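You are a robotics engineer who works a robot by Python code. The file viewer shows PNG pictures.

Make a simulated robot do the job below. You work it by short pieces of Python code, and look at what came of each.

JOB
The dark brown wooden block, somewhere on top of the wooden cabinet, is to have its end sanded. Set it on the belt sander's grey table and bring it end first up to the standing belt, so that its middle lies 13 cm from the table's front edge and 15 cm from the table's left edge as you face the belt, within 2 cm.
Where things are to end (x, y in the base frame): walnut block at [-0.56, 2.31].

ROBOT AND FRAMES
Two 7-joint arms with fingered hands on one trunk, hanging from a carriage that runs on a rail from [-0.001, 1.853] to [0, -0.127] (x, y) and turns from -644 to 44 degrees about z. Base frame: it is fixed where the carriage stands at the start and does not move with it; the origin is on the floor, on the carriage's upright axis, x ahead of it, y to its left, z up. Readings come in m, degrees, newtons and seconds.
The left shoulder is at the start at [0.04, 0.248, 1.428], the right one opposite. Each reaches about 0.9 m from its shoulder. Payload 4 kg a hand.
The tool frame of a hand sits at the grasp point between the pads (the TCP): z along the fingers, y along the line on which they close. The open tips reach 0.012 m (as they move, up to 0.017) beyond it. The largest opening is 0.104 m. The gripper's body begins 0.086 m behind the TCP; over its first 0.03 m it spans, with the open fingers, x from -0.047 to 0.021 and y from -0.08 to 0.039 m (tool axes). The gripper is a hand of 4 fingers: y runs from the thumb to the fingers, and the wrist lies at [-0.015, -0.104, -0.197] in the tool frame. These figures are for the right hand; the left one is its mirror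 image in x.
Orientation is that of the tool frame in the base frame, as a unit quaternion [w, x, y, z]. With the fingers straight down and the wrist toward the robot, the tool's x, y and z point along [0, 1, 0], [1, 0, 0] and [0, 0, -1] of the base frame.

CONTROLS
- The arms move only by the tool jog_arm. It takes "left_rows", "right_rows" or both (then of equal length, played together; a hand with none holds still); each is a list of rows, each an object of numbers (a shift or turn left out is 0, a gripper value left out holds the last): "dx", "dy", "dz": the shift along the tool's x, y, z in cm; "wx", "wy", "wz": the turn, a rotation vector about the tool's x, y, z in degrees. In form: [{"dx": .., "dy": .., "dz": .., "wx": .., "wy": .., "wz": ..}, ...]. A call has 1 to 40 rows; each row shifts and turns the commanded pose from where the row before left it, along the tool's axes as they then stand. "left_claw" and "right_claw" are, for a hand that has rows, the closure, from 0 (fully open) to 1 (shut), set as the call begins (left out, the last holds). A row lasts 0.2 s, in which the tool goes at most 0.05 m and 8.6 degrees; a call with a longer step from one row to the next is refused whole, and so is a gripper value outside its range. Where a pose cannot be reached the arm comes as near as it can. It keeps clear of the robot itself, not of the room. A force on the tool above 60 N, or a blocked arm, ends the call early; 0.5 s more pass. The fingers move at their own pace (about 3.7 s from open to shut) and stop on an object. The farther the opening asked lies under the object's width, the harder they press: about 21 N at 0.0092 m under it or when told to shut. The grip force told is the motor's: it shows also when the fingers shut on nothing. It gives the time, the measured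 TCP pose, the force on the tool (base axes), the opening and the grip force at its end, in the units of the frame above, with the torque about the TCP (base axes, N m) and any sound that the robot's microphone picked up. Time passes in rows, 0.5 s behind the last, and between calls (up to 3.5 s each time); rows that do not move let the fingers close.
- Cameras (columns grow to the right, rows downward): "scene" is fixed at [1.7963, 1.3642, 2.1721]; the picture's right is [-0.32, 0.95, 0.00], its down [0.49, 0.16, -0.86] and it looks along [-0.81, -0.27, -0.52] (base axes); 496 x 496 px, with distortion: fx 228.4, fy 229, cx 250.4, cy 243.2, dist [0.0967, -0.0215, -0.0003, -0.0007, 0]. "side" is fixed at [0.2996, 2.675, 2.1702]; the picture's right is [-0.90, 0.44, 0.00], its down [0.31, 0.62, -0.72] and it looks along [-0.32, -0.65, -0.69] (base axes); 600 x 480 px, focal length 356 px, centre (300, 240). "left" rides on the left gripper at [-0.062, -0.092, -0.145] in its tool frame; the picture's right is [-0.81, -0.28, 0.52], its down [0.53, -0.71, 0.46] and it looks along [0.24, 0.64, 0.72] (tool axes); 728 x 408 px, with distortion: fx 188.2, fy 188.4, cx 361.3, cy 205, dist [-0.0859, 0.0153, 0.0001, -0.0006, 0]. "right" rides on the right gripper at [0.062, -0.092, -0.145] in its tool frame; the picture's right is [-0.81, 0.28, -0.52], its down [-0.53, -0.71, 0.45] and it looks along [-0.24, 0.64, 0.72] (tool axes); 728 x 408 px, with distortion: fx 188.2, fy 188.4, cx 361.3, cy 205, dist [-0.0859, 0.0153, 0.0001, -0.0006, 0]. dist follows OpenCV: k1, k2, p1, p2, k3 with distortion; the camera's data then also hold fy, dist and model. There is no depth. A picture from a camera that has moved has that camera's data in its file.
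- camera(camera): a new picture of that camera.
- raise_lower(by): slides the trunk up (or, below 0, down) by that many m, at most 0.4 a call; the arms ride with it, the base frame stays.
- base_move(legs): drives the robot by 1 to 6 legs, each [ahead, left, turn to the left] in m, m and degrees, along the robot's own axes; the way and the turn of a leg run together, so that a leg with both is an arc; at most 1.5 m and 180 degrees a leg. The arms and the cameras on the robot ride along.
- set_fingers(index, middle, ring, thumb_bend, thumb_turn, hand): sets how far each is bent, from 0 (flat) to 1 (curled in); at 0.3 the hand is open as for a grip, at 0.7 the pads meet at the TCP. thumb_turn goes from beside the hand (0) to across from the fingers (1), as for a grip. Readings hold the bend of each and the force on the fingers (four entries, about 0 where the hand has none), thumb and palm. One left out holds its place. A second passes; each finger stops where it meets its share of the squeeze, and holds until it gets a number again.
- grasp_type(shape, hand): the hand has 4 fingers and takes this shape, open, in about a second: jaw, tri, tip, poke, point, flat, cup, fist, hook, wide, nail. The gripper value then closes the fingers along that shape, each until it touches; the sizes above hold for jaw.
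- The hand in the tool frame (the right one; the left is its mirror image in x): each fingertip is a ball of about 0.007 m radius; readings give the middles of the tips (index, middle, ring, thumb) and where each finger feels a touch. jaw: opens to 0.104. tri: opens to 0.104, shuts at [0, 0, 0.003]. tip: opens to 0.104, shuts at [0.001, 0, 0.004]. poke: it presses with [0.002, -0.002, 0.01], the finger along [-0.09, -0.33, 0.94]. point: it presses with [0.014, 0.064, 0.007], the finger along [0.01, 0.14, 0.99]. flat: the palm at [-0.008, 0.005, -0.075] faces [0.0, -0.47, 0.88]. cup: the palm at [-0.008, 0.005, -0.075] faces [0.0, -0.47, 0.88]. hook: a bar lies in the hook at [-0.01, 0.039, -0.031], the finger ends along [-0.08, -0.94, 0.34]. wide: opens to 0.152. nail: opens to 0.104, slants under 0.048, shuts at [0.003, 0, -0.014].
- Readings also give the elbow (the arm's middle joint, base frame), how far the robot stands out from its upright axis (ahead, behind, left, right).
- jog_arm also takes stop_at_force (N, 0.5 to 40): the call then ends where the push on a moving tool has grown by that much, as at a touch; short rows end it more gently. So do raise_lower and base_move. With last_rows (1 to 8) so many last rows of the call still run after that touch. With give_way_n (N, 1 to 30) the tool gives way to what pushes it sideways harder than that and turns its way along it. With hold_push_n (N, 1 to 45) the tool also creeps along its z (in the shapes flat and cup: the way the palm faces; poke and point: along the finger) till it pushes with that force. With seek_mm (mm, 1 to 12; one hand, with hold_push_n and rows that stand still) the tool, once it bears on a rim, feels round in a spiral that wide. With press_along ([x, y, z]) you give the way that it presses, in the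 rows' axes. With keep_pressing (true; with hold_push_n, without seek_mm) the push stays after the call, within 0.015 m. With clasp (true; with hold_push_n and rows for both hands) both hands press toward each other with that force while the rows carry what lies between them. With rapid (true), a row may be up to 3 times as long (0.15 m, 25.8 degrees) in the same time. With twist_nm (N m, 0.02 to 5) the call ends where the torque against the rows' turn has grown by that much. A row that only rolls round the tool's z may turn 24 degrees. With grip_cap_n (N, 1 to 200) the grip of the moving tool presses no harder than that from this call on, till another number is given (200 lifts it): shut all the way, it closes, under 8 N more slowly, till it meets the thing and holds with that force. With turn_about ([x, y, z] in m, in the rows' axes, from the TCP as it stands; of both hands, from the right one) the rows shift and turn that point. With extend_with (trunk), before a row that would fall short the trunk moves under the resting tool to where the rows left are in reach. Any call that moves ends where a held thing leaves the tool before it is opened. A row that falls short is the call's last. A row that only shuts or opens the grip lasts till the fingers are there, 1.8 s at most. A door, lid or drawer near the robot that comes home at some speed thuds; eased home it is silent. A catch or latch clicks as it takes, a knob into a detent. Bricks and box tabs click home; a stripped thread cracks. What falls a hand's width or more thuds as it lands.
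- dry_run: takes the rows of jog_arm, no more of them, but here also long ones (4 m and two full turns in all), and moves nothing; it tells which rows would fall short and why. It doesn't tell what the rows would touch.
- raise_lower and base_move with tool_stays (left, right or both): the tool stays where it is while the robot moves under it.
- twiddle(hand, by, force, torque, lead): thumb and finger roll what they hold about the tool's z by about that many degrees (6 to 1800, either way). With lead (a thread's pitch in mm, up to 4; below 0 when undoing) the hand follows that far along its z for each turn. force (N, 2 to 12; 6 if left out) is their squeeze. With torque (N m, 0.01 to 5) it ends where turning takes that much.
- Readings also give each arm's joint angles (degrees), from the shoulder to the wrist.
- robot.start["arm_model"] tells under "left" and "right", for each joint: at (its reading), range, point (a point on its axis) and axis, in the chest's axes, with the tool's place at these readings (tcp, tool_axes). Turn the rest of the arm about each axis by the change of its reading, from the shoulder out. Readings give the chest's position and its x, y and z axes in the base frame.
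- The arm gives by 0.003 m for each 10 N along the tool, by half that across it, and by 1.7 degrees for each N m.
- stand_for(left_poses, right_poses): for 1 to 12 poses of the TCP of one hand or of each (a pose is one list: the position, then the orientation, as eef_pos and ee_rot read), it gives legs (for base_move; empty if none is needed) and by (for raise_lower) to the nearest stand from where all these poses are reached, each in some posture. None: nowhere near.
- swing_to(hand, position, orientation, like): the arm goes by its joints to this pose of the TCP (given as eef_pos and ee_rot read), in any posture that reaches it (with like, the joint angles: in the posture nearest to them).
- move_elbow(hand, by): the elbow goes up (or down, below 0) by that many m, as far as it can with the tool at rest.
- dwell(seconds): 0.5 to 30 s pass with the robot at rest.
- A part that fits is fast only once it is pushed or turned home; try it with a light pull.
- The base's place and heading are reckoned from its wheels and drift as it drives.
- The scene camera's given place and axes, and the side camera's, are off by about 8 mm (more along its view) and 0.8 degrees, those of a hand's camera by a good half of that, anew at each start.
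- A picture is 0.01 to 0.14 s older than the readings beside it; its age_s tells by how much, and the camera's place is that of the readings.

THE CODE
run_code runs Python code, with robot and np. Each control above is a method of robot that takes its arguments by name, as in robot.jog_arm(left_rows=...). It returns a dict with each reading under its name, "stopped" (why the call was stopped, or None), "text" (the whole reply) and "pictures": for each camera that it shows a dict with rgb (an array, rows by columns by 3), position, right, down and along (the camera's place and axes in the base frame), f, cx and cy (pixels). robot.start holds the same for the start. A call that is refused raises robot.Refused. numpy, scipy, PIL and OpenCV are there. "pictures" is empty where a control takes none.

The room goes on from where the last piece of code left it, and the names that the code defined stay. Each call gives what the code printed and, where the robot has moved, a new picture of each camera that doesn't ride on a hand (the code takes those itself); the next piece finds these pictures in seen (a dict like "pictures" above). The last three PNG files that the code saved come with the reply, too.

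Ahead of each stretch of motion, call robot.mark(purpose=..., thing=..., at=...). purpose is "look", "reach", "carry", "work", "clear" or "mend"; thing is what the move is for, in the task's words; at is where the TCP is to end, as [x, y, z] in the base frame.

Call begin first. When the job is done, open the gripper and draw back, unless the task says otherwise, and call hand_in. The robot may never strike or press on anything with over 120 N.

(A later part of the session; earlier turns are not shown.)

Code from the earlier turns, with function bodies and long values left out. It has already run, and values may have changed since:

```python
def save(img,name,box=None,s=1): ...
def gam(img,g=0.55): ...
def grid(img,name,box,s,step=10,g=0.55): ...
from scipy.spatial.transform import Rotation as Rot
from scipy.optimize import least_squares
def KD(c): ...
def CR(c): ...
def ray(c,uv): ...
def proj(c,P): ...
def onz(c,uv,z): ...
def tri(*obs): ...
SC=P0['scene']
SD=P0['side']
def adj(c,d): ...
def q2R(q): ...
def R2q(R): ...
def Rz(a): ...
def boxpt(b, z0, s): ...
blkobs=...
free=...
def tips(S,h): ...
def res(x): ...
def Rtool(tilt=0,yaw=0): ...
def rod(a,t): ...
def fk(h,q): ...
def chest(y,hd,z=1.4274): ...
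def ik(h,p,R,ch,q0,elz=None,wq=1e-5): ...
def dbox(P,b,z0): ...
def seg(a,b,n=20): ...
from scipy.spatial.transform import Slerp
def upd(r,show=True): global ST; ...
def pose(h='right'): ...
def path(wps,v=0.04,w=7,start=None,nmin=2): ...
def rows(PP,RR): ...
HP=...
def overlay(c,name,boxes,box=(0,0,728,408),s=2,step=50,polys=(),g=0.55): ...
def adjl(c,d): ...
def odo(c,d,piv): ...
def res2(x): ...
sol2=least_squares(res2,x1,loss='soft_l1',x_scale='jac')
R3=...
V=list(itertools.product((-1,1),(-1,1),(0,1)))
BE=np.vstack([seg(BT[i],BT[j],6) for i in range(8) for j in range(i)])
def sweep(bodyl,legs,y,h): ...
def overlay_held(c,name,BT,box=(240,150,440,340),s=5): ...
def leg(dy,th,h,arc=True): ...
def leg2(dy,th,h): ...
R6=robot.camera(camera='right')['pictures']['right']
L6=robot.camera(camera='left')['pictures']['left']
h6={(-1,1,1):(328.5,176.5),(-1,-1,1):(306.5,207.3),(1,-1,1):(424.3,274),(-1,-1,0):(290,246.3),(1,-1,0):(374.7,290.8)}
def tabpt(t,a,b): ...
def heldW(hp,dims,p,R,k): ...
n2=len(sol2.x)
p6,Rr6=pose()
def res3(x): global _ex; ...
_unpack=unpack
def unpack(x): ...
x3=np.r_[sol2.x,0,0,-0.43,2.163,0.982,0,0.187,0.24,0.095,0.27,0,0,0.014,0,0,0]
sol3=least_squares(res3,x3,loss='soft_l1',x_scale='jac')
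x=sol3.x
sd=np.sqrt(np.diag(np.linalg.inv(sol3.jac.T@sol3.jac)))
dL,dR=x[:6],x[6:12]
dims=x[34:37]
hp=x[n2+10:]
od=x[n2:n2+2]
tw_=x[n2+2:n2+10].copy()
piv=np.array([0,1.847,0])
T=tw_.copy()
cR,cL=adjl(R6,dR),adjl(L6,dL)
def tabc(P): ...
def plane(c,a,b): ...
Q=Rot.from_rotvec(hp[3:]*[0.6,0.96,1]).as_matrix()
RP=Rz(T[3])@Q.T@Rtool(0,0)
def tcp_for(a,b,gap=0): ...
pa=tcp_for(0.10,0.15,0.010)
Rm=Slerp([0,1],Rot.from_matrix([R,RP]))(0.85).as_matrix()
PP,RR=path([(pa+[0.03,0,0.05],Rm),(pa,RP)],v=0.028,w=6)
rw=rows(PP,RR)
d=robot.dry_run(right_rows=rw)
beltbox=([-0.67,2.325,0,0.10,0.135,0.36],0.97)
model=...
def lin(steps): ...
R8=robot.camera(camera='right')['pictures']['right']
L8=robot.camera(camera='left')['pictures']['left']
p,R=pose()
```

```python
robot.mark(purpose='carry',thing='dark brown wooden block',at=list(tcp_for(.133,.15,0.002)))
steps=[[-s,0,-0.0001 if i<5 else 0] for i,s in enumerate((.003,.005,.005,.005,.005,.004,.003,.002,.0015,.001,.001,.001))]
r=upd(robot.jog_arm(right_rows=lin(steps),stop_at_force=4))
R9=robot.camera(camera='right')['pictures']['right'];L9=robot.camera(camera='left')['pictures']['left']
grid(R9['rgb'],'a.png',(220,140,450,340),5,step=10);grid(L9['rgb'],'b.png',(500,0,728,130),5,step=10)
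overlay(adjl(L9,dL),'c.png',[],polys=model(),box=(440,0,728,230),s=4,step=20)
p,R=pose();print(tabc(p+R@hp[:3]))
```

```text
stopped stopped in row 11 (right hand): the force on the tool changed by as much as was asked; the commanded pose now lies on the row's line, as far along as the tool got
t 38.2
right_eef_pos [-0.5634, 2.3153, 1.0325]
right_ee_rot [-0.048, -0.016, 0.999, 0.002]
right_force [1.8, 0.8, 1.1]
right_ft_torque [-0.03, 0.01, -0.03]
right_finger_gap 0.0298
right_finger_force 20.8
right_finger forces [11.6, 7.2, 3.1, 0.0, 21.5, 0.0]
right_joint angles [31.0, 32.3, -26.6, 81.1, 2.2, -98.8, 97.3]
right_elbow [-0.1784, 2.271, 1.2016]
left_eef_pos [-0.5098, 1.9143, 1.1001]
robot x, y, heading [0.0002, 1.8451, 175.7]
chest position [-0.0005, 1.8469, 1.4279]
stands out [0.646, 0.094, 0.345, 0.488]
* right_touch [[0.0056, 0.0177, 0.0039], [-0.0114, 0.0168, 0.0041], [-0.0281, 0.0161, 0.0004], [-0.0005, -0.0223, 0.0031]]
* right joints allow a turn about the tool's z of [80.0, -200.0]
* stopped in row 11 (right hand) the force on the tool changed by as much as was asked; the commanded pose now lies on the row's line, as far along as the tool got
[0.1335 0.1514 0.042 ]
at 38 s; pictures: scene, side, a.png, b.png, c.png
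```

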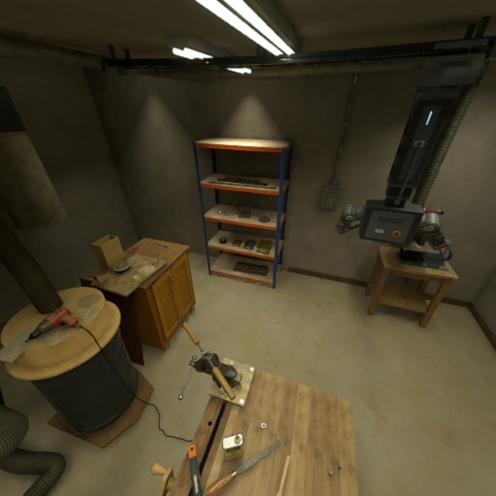

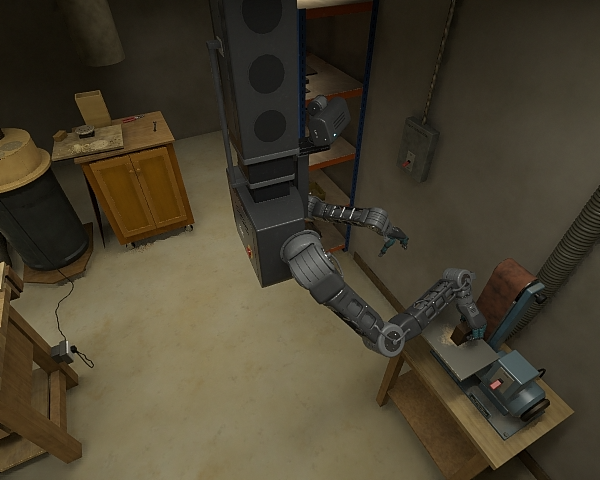

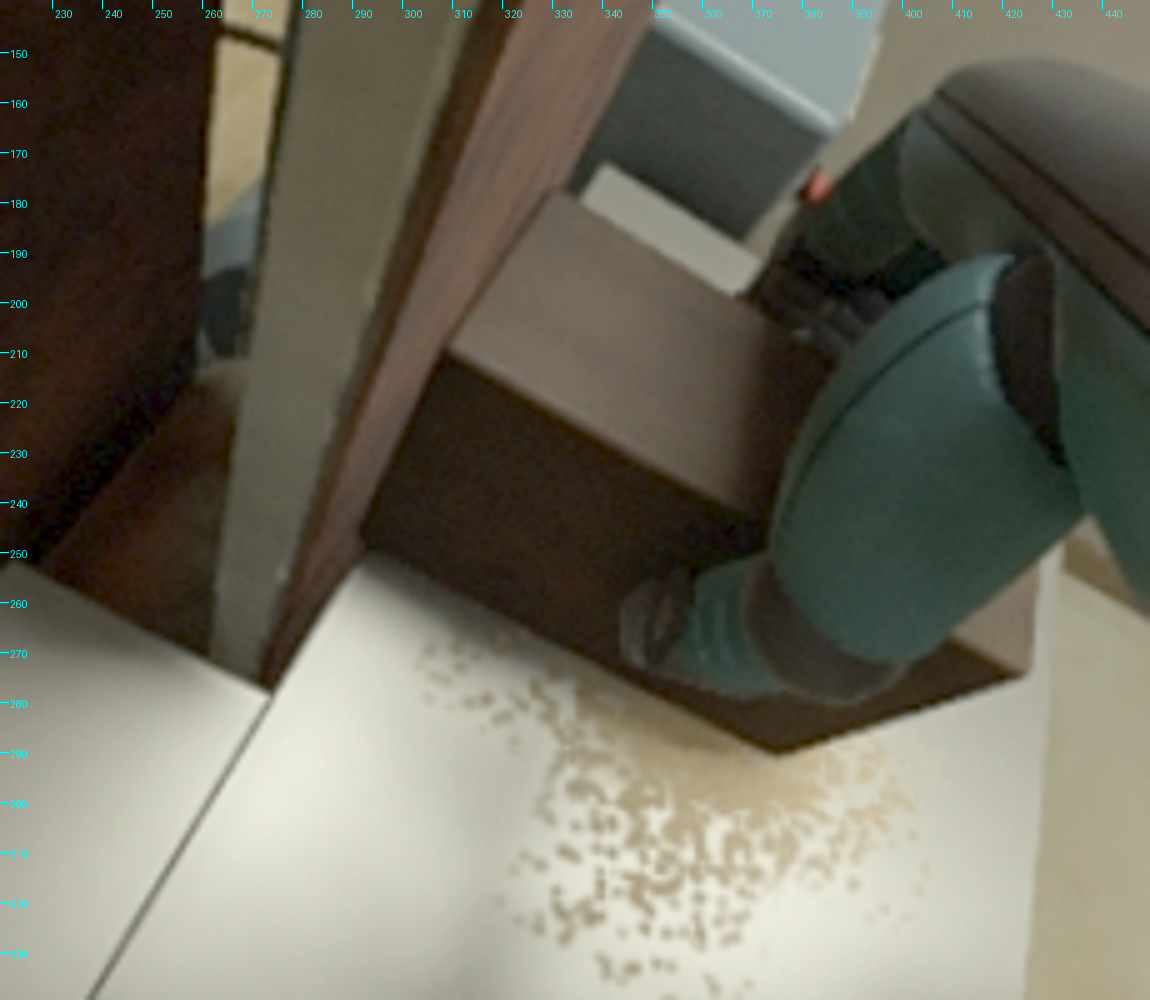

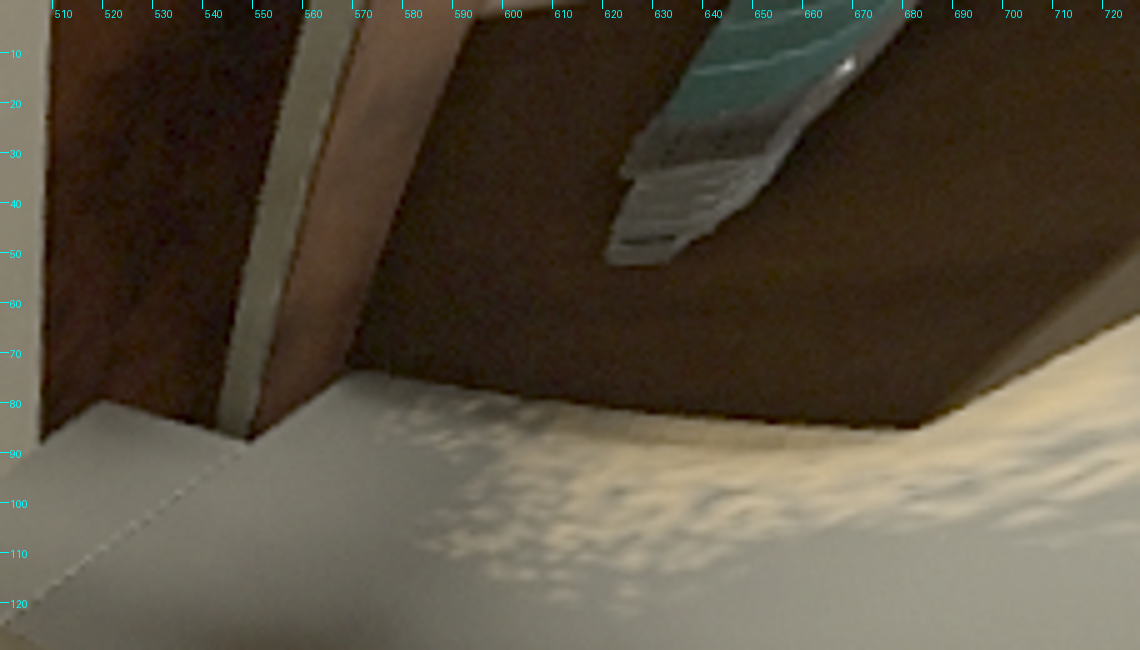

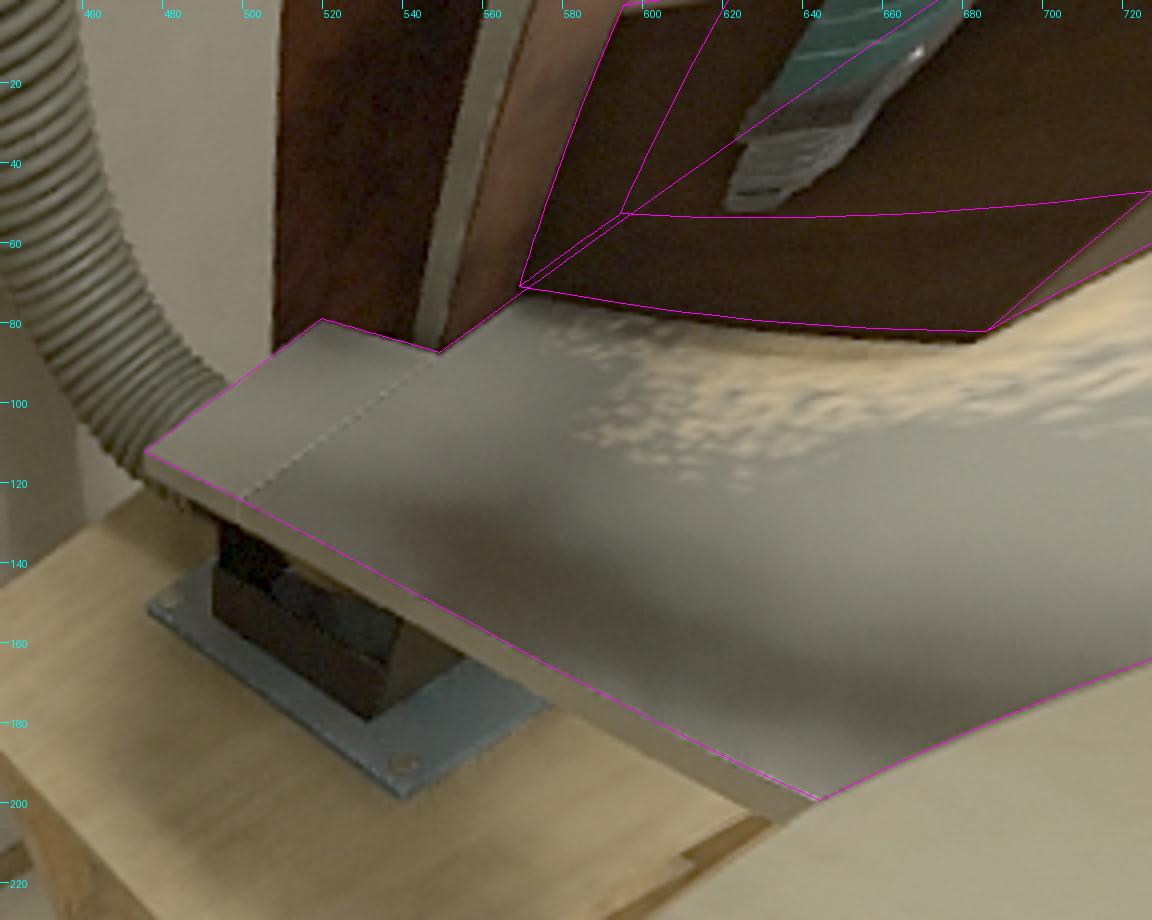

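```python
p,R=pose()
end=p+[0.13,0,0.12]
PP,RR=path([(p+[0.018,0,0.055],R),(end,Rz(15)@R)],v=0.025,w=5);rw=rows(PP,RR)
d=robot.dry_run(right_rows=rw);print(len(rw),d['text'])
robot.mark(purpose='clear',thing='dark brown wooden block',at=list(end))
r=upd(robot.jog_arm(right_rows=[{}],right_claw=0.3))
print(r['right_fingertips'])
if r['right_finger_gap']>0.062 and 'every row is in reach' in d:
    r=upd(robot.jog_arm(right_rows=rw,right_claw=0.0))
R10=robot.camera(camera='right')['pictures']['right'];L10=robot.camera(camera='left')['pictures']['left']
grid(R10['rgb'],'a.png',(100,130,400,380),4,step=10);grid(L10['rgb'],'b.png',(500,0,728,130),5,step=10)
SD10=robot.camera(camera='side')['pictures']['side']
grid(SD10['rgb'],'c.png',(380,240,600,470),5)
```

```text
10 every row is in reach
right fingertips at the last pose, as now bent (base frame): [[-0.445, 2.334, 1.149], [-0.429, 2.338, 1.147], [-0.413, 2.343, 1.15], [-0.425, 2.288, 1.149]]
stopped None
t 39.6
right_eef_pos [-0.5636, 2.3151, 1.0324]
right_ee_rot [-0.049, -0.016, 0.999, 0.003]
right_force [-0.3, -0.6, 0.0]
right_ft_torque [-0.01, -0.03, -0.02]
right_finger_gap 0.0735
right_finger_force 0.1
right_finger forces [0.0, 0.0, 0.0, 0.1, 0.1, 0.0]
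right_joint angles [31.0, 32.3, -26.6, 81.1, 2.2, -98.8, 97.3]
right_elbow [-0.1784, 2.271, 1.2016]
left_eef_pos [-0.5099, 1.9142, 1.1002]
robot x, y, heading [0.0002, 1.8451, 175.7]
chest position [-0.0005, 1.8469, 1.4279]
stands out [0.646, 0.094, 0.345, 0.5]
* left_mean force [0.08, 0.15, -0.13]
* right_mean force [0.47, 0.23, 0.36]
* right joints allow a turn about the tool's z of [80.0, -200.0]
[[0.0066, 0.0442, 0.0046], [-0.0111, 0.045, 0.004], [-0.0276, 0.0441, 0.0], [0.0003, -0.0443, 0.0031]]
stopped None
t 42.1
right_eef_pos [-0.433, 2.3138, 1.1528]
right_ee_rot [-0.051, -0.148, 0.988, -0.002]
right_force [-0.2, 0.5, 0.6]
right_ft_torque [-0.02, 0.02, -0.03]
right_finger_gap 0.099
right_finger_force 0.1
right_finger forces [0.0, 0.1, 0.1, 0.0, 0.1, 0.0]
right_joint angles [7.6, 52.3, -6.6, 123.0, 18.0, -108.7, 88.1]
right_elbow [-0.0593, 2.3542, 1.2323]
left_eef_pos [-0.5101, 1.9141, 1.1003]
robot x, y, heading [0.0002, 1.8451, 175.7]
chest position [-0.0006, 1.8469, 1.4279]
stands out [0.588, 0.094, 0.345, 0.586]
* right joints allow a turn about the tool's z of [70.0, -260.0]
at 42 s; pictures: scene, side, a.png, b.png, c.png
```

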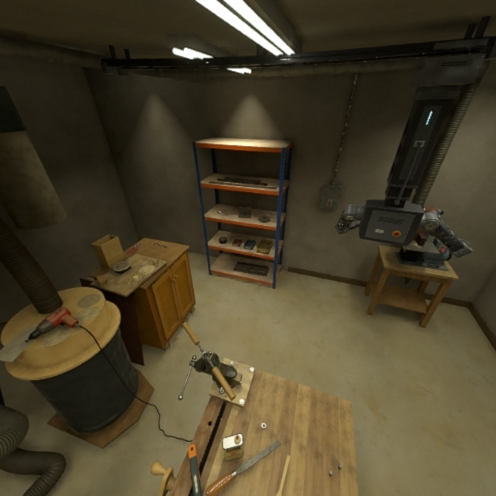

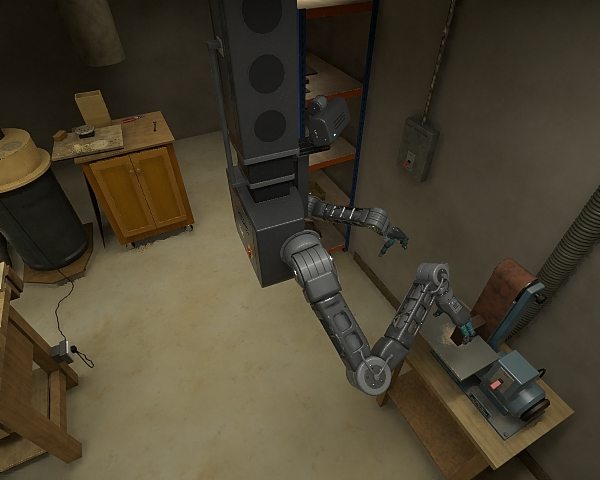

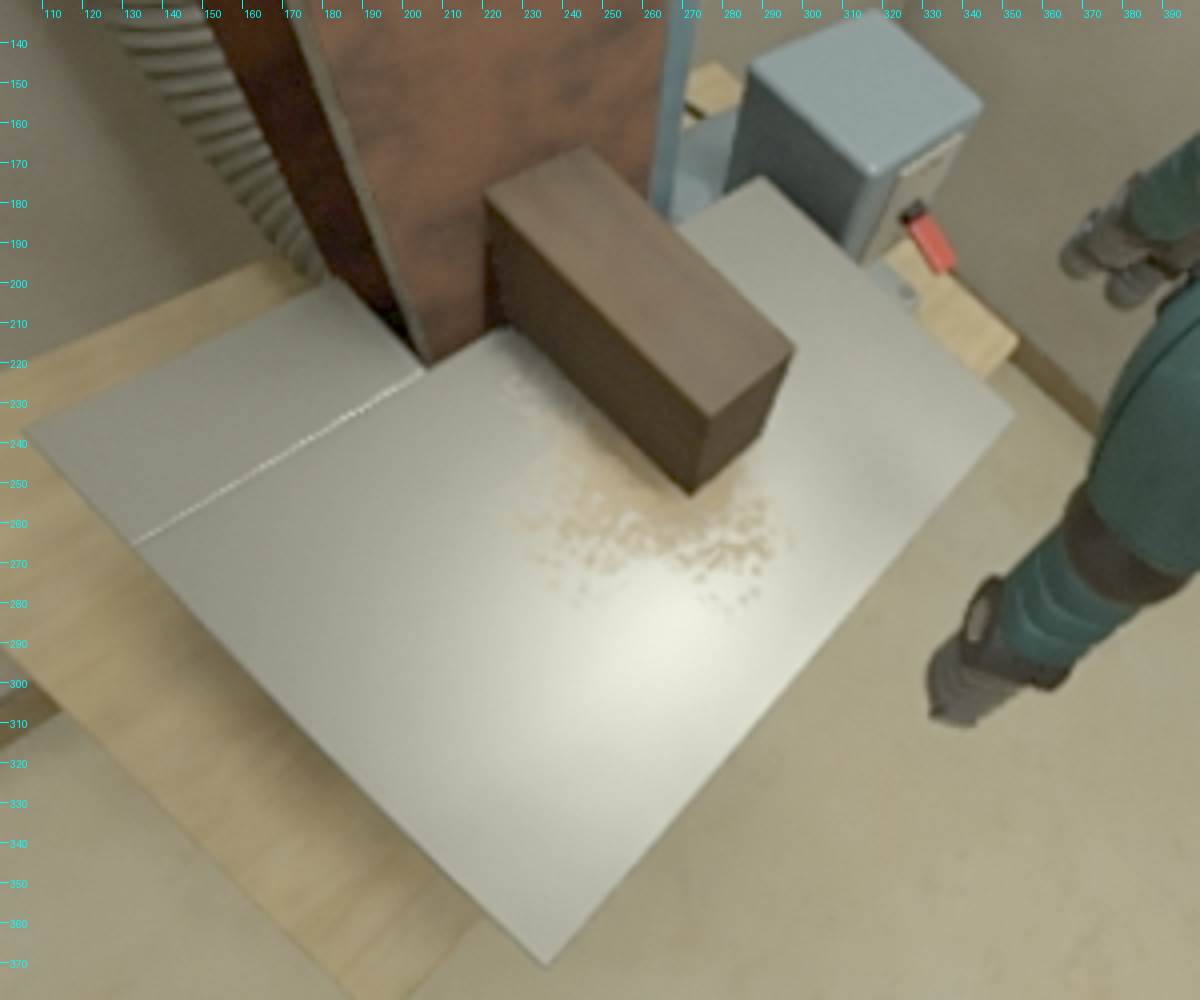

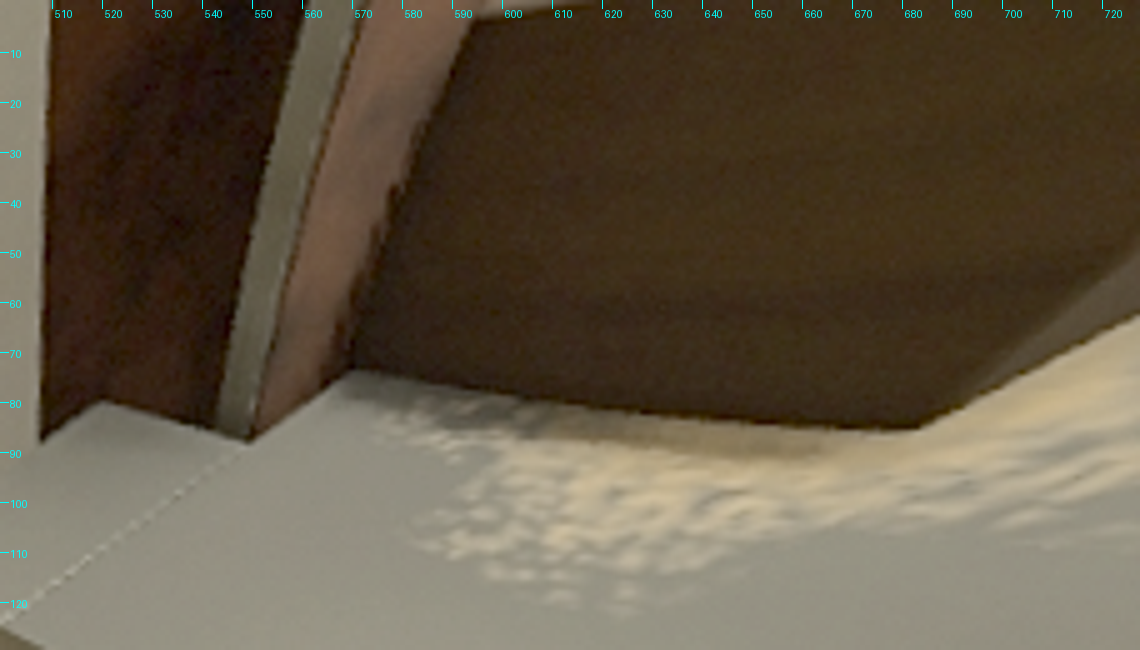

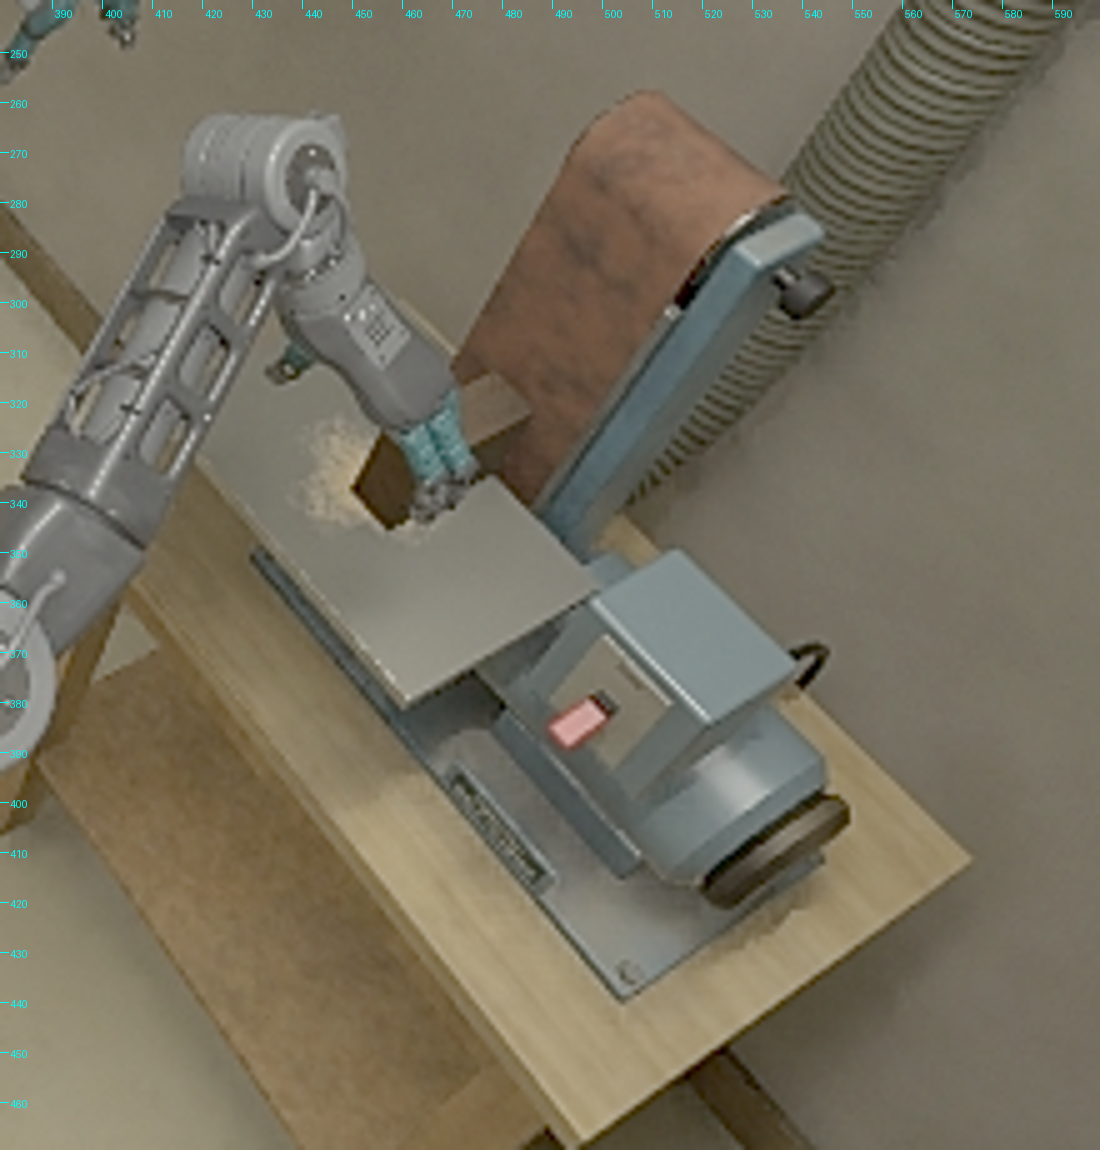

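```python
c=adjl(R10,dR);z=T[2]+0.001
FL,FR,BL=[onz(c,u,z) for u in[(236,371.5),(353.5,232.5),(105,237)]]
top=np.array([onz(c,u,z+dims[2]) for u in[(220.5,177.5),(245.5,165.5),(298,216),(276.5,233.5)]]);m=top.mean(0)
def dist(p,a,b): u=(b-a)[:2]/np.linalg.norm((b-a)[:2]);v=(p-a)[:2];return abs(u[0]*v[1]-u[1]*v[0])
ax=top[2]+top[3]-top[0]-top[1]
print(top,m,'front',dist(m,FL,FR),'left',dist(m,FL,BL),'yaw',np.degrees(np.arctan2(ax[1],ax[0])))
SC10=robot.camera(camera='scene')['pictures']['scene']
save(gam(np.hstack([SD['rgb'][80:170,40:180],SD10['rgb'][80:170,40:180]])),'a.png',s=5)
save(gam(np.hstack([SC['rgb'][220:310,70:200],SC10['rgb'][220:310,70:200]])),'b.png',s=5)
```

```text
[[-0.6195  2.2942  1.0611]
 [-0.6203  2.3324  1.0611]
 [-0.5123  2.3322  1.0611]
 [-0.5118  2.2936  1.0611]] [-0.5659  2.3131  1.0611] front 0.1328311614311097 left 0.14870222256015392 yaw -0.22881977092020755
at 42 s; pictures: a.png, b.png
```

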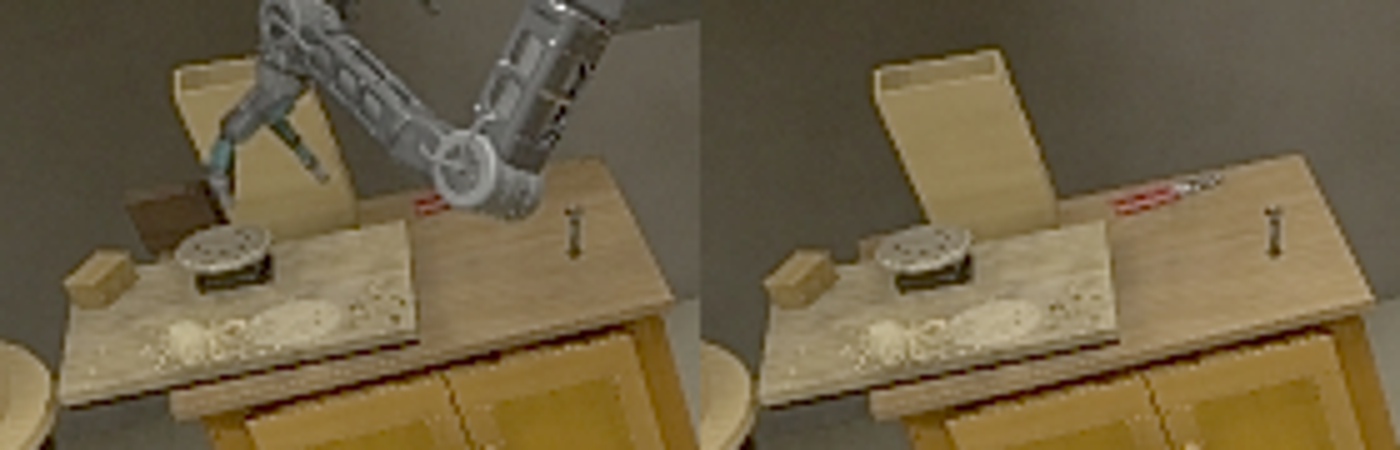

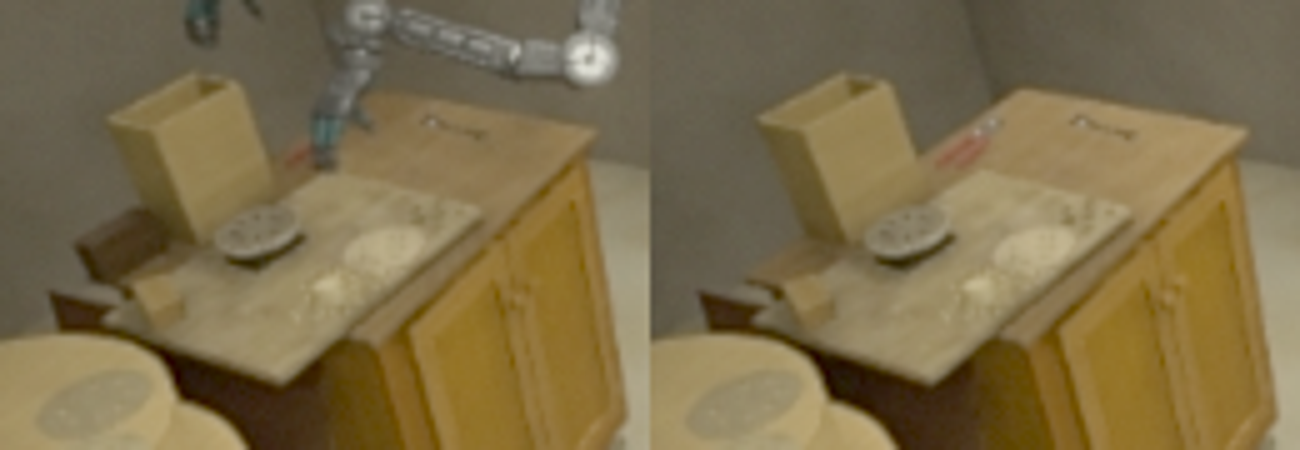

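Request:
hand_in()

```text
Handed in.
```

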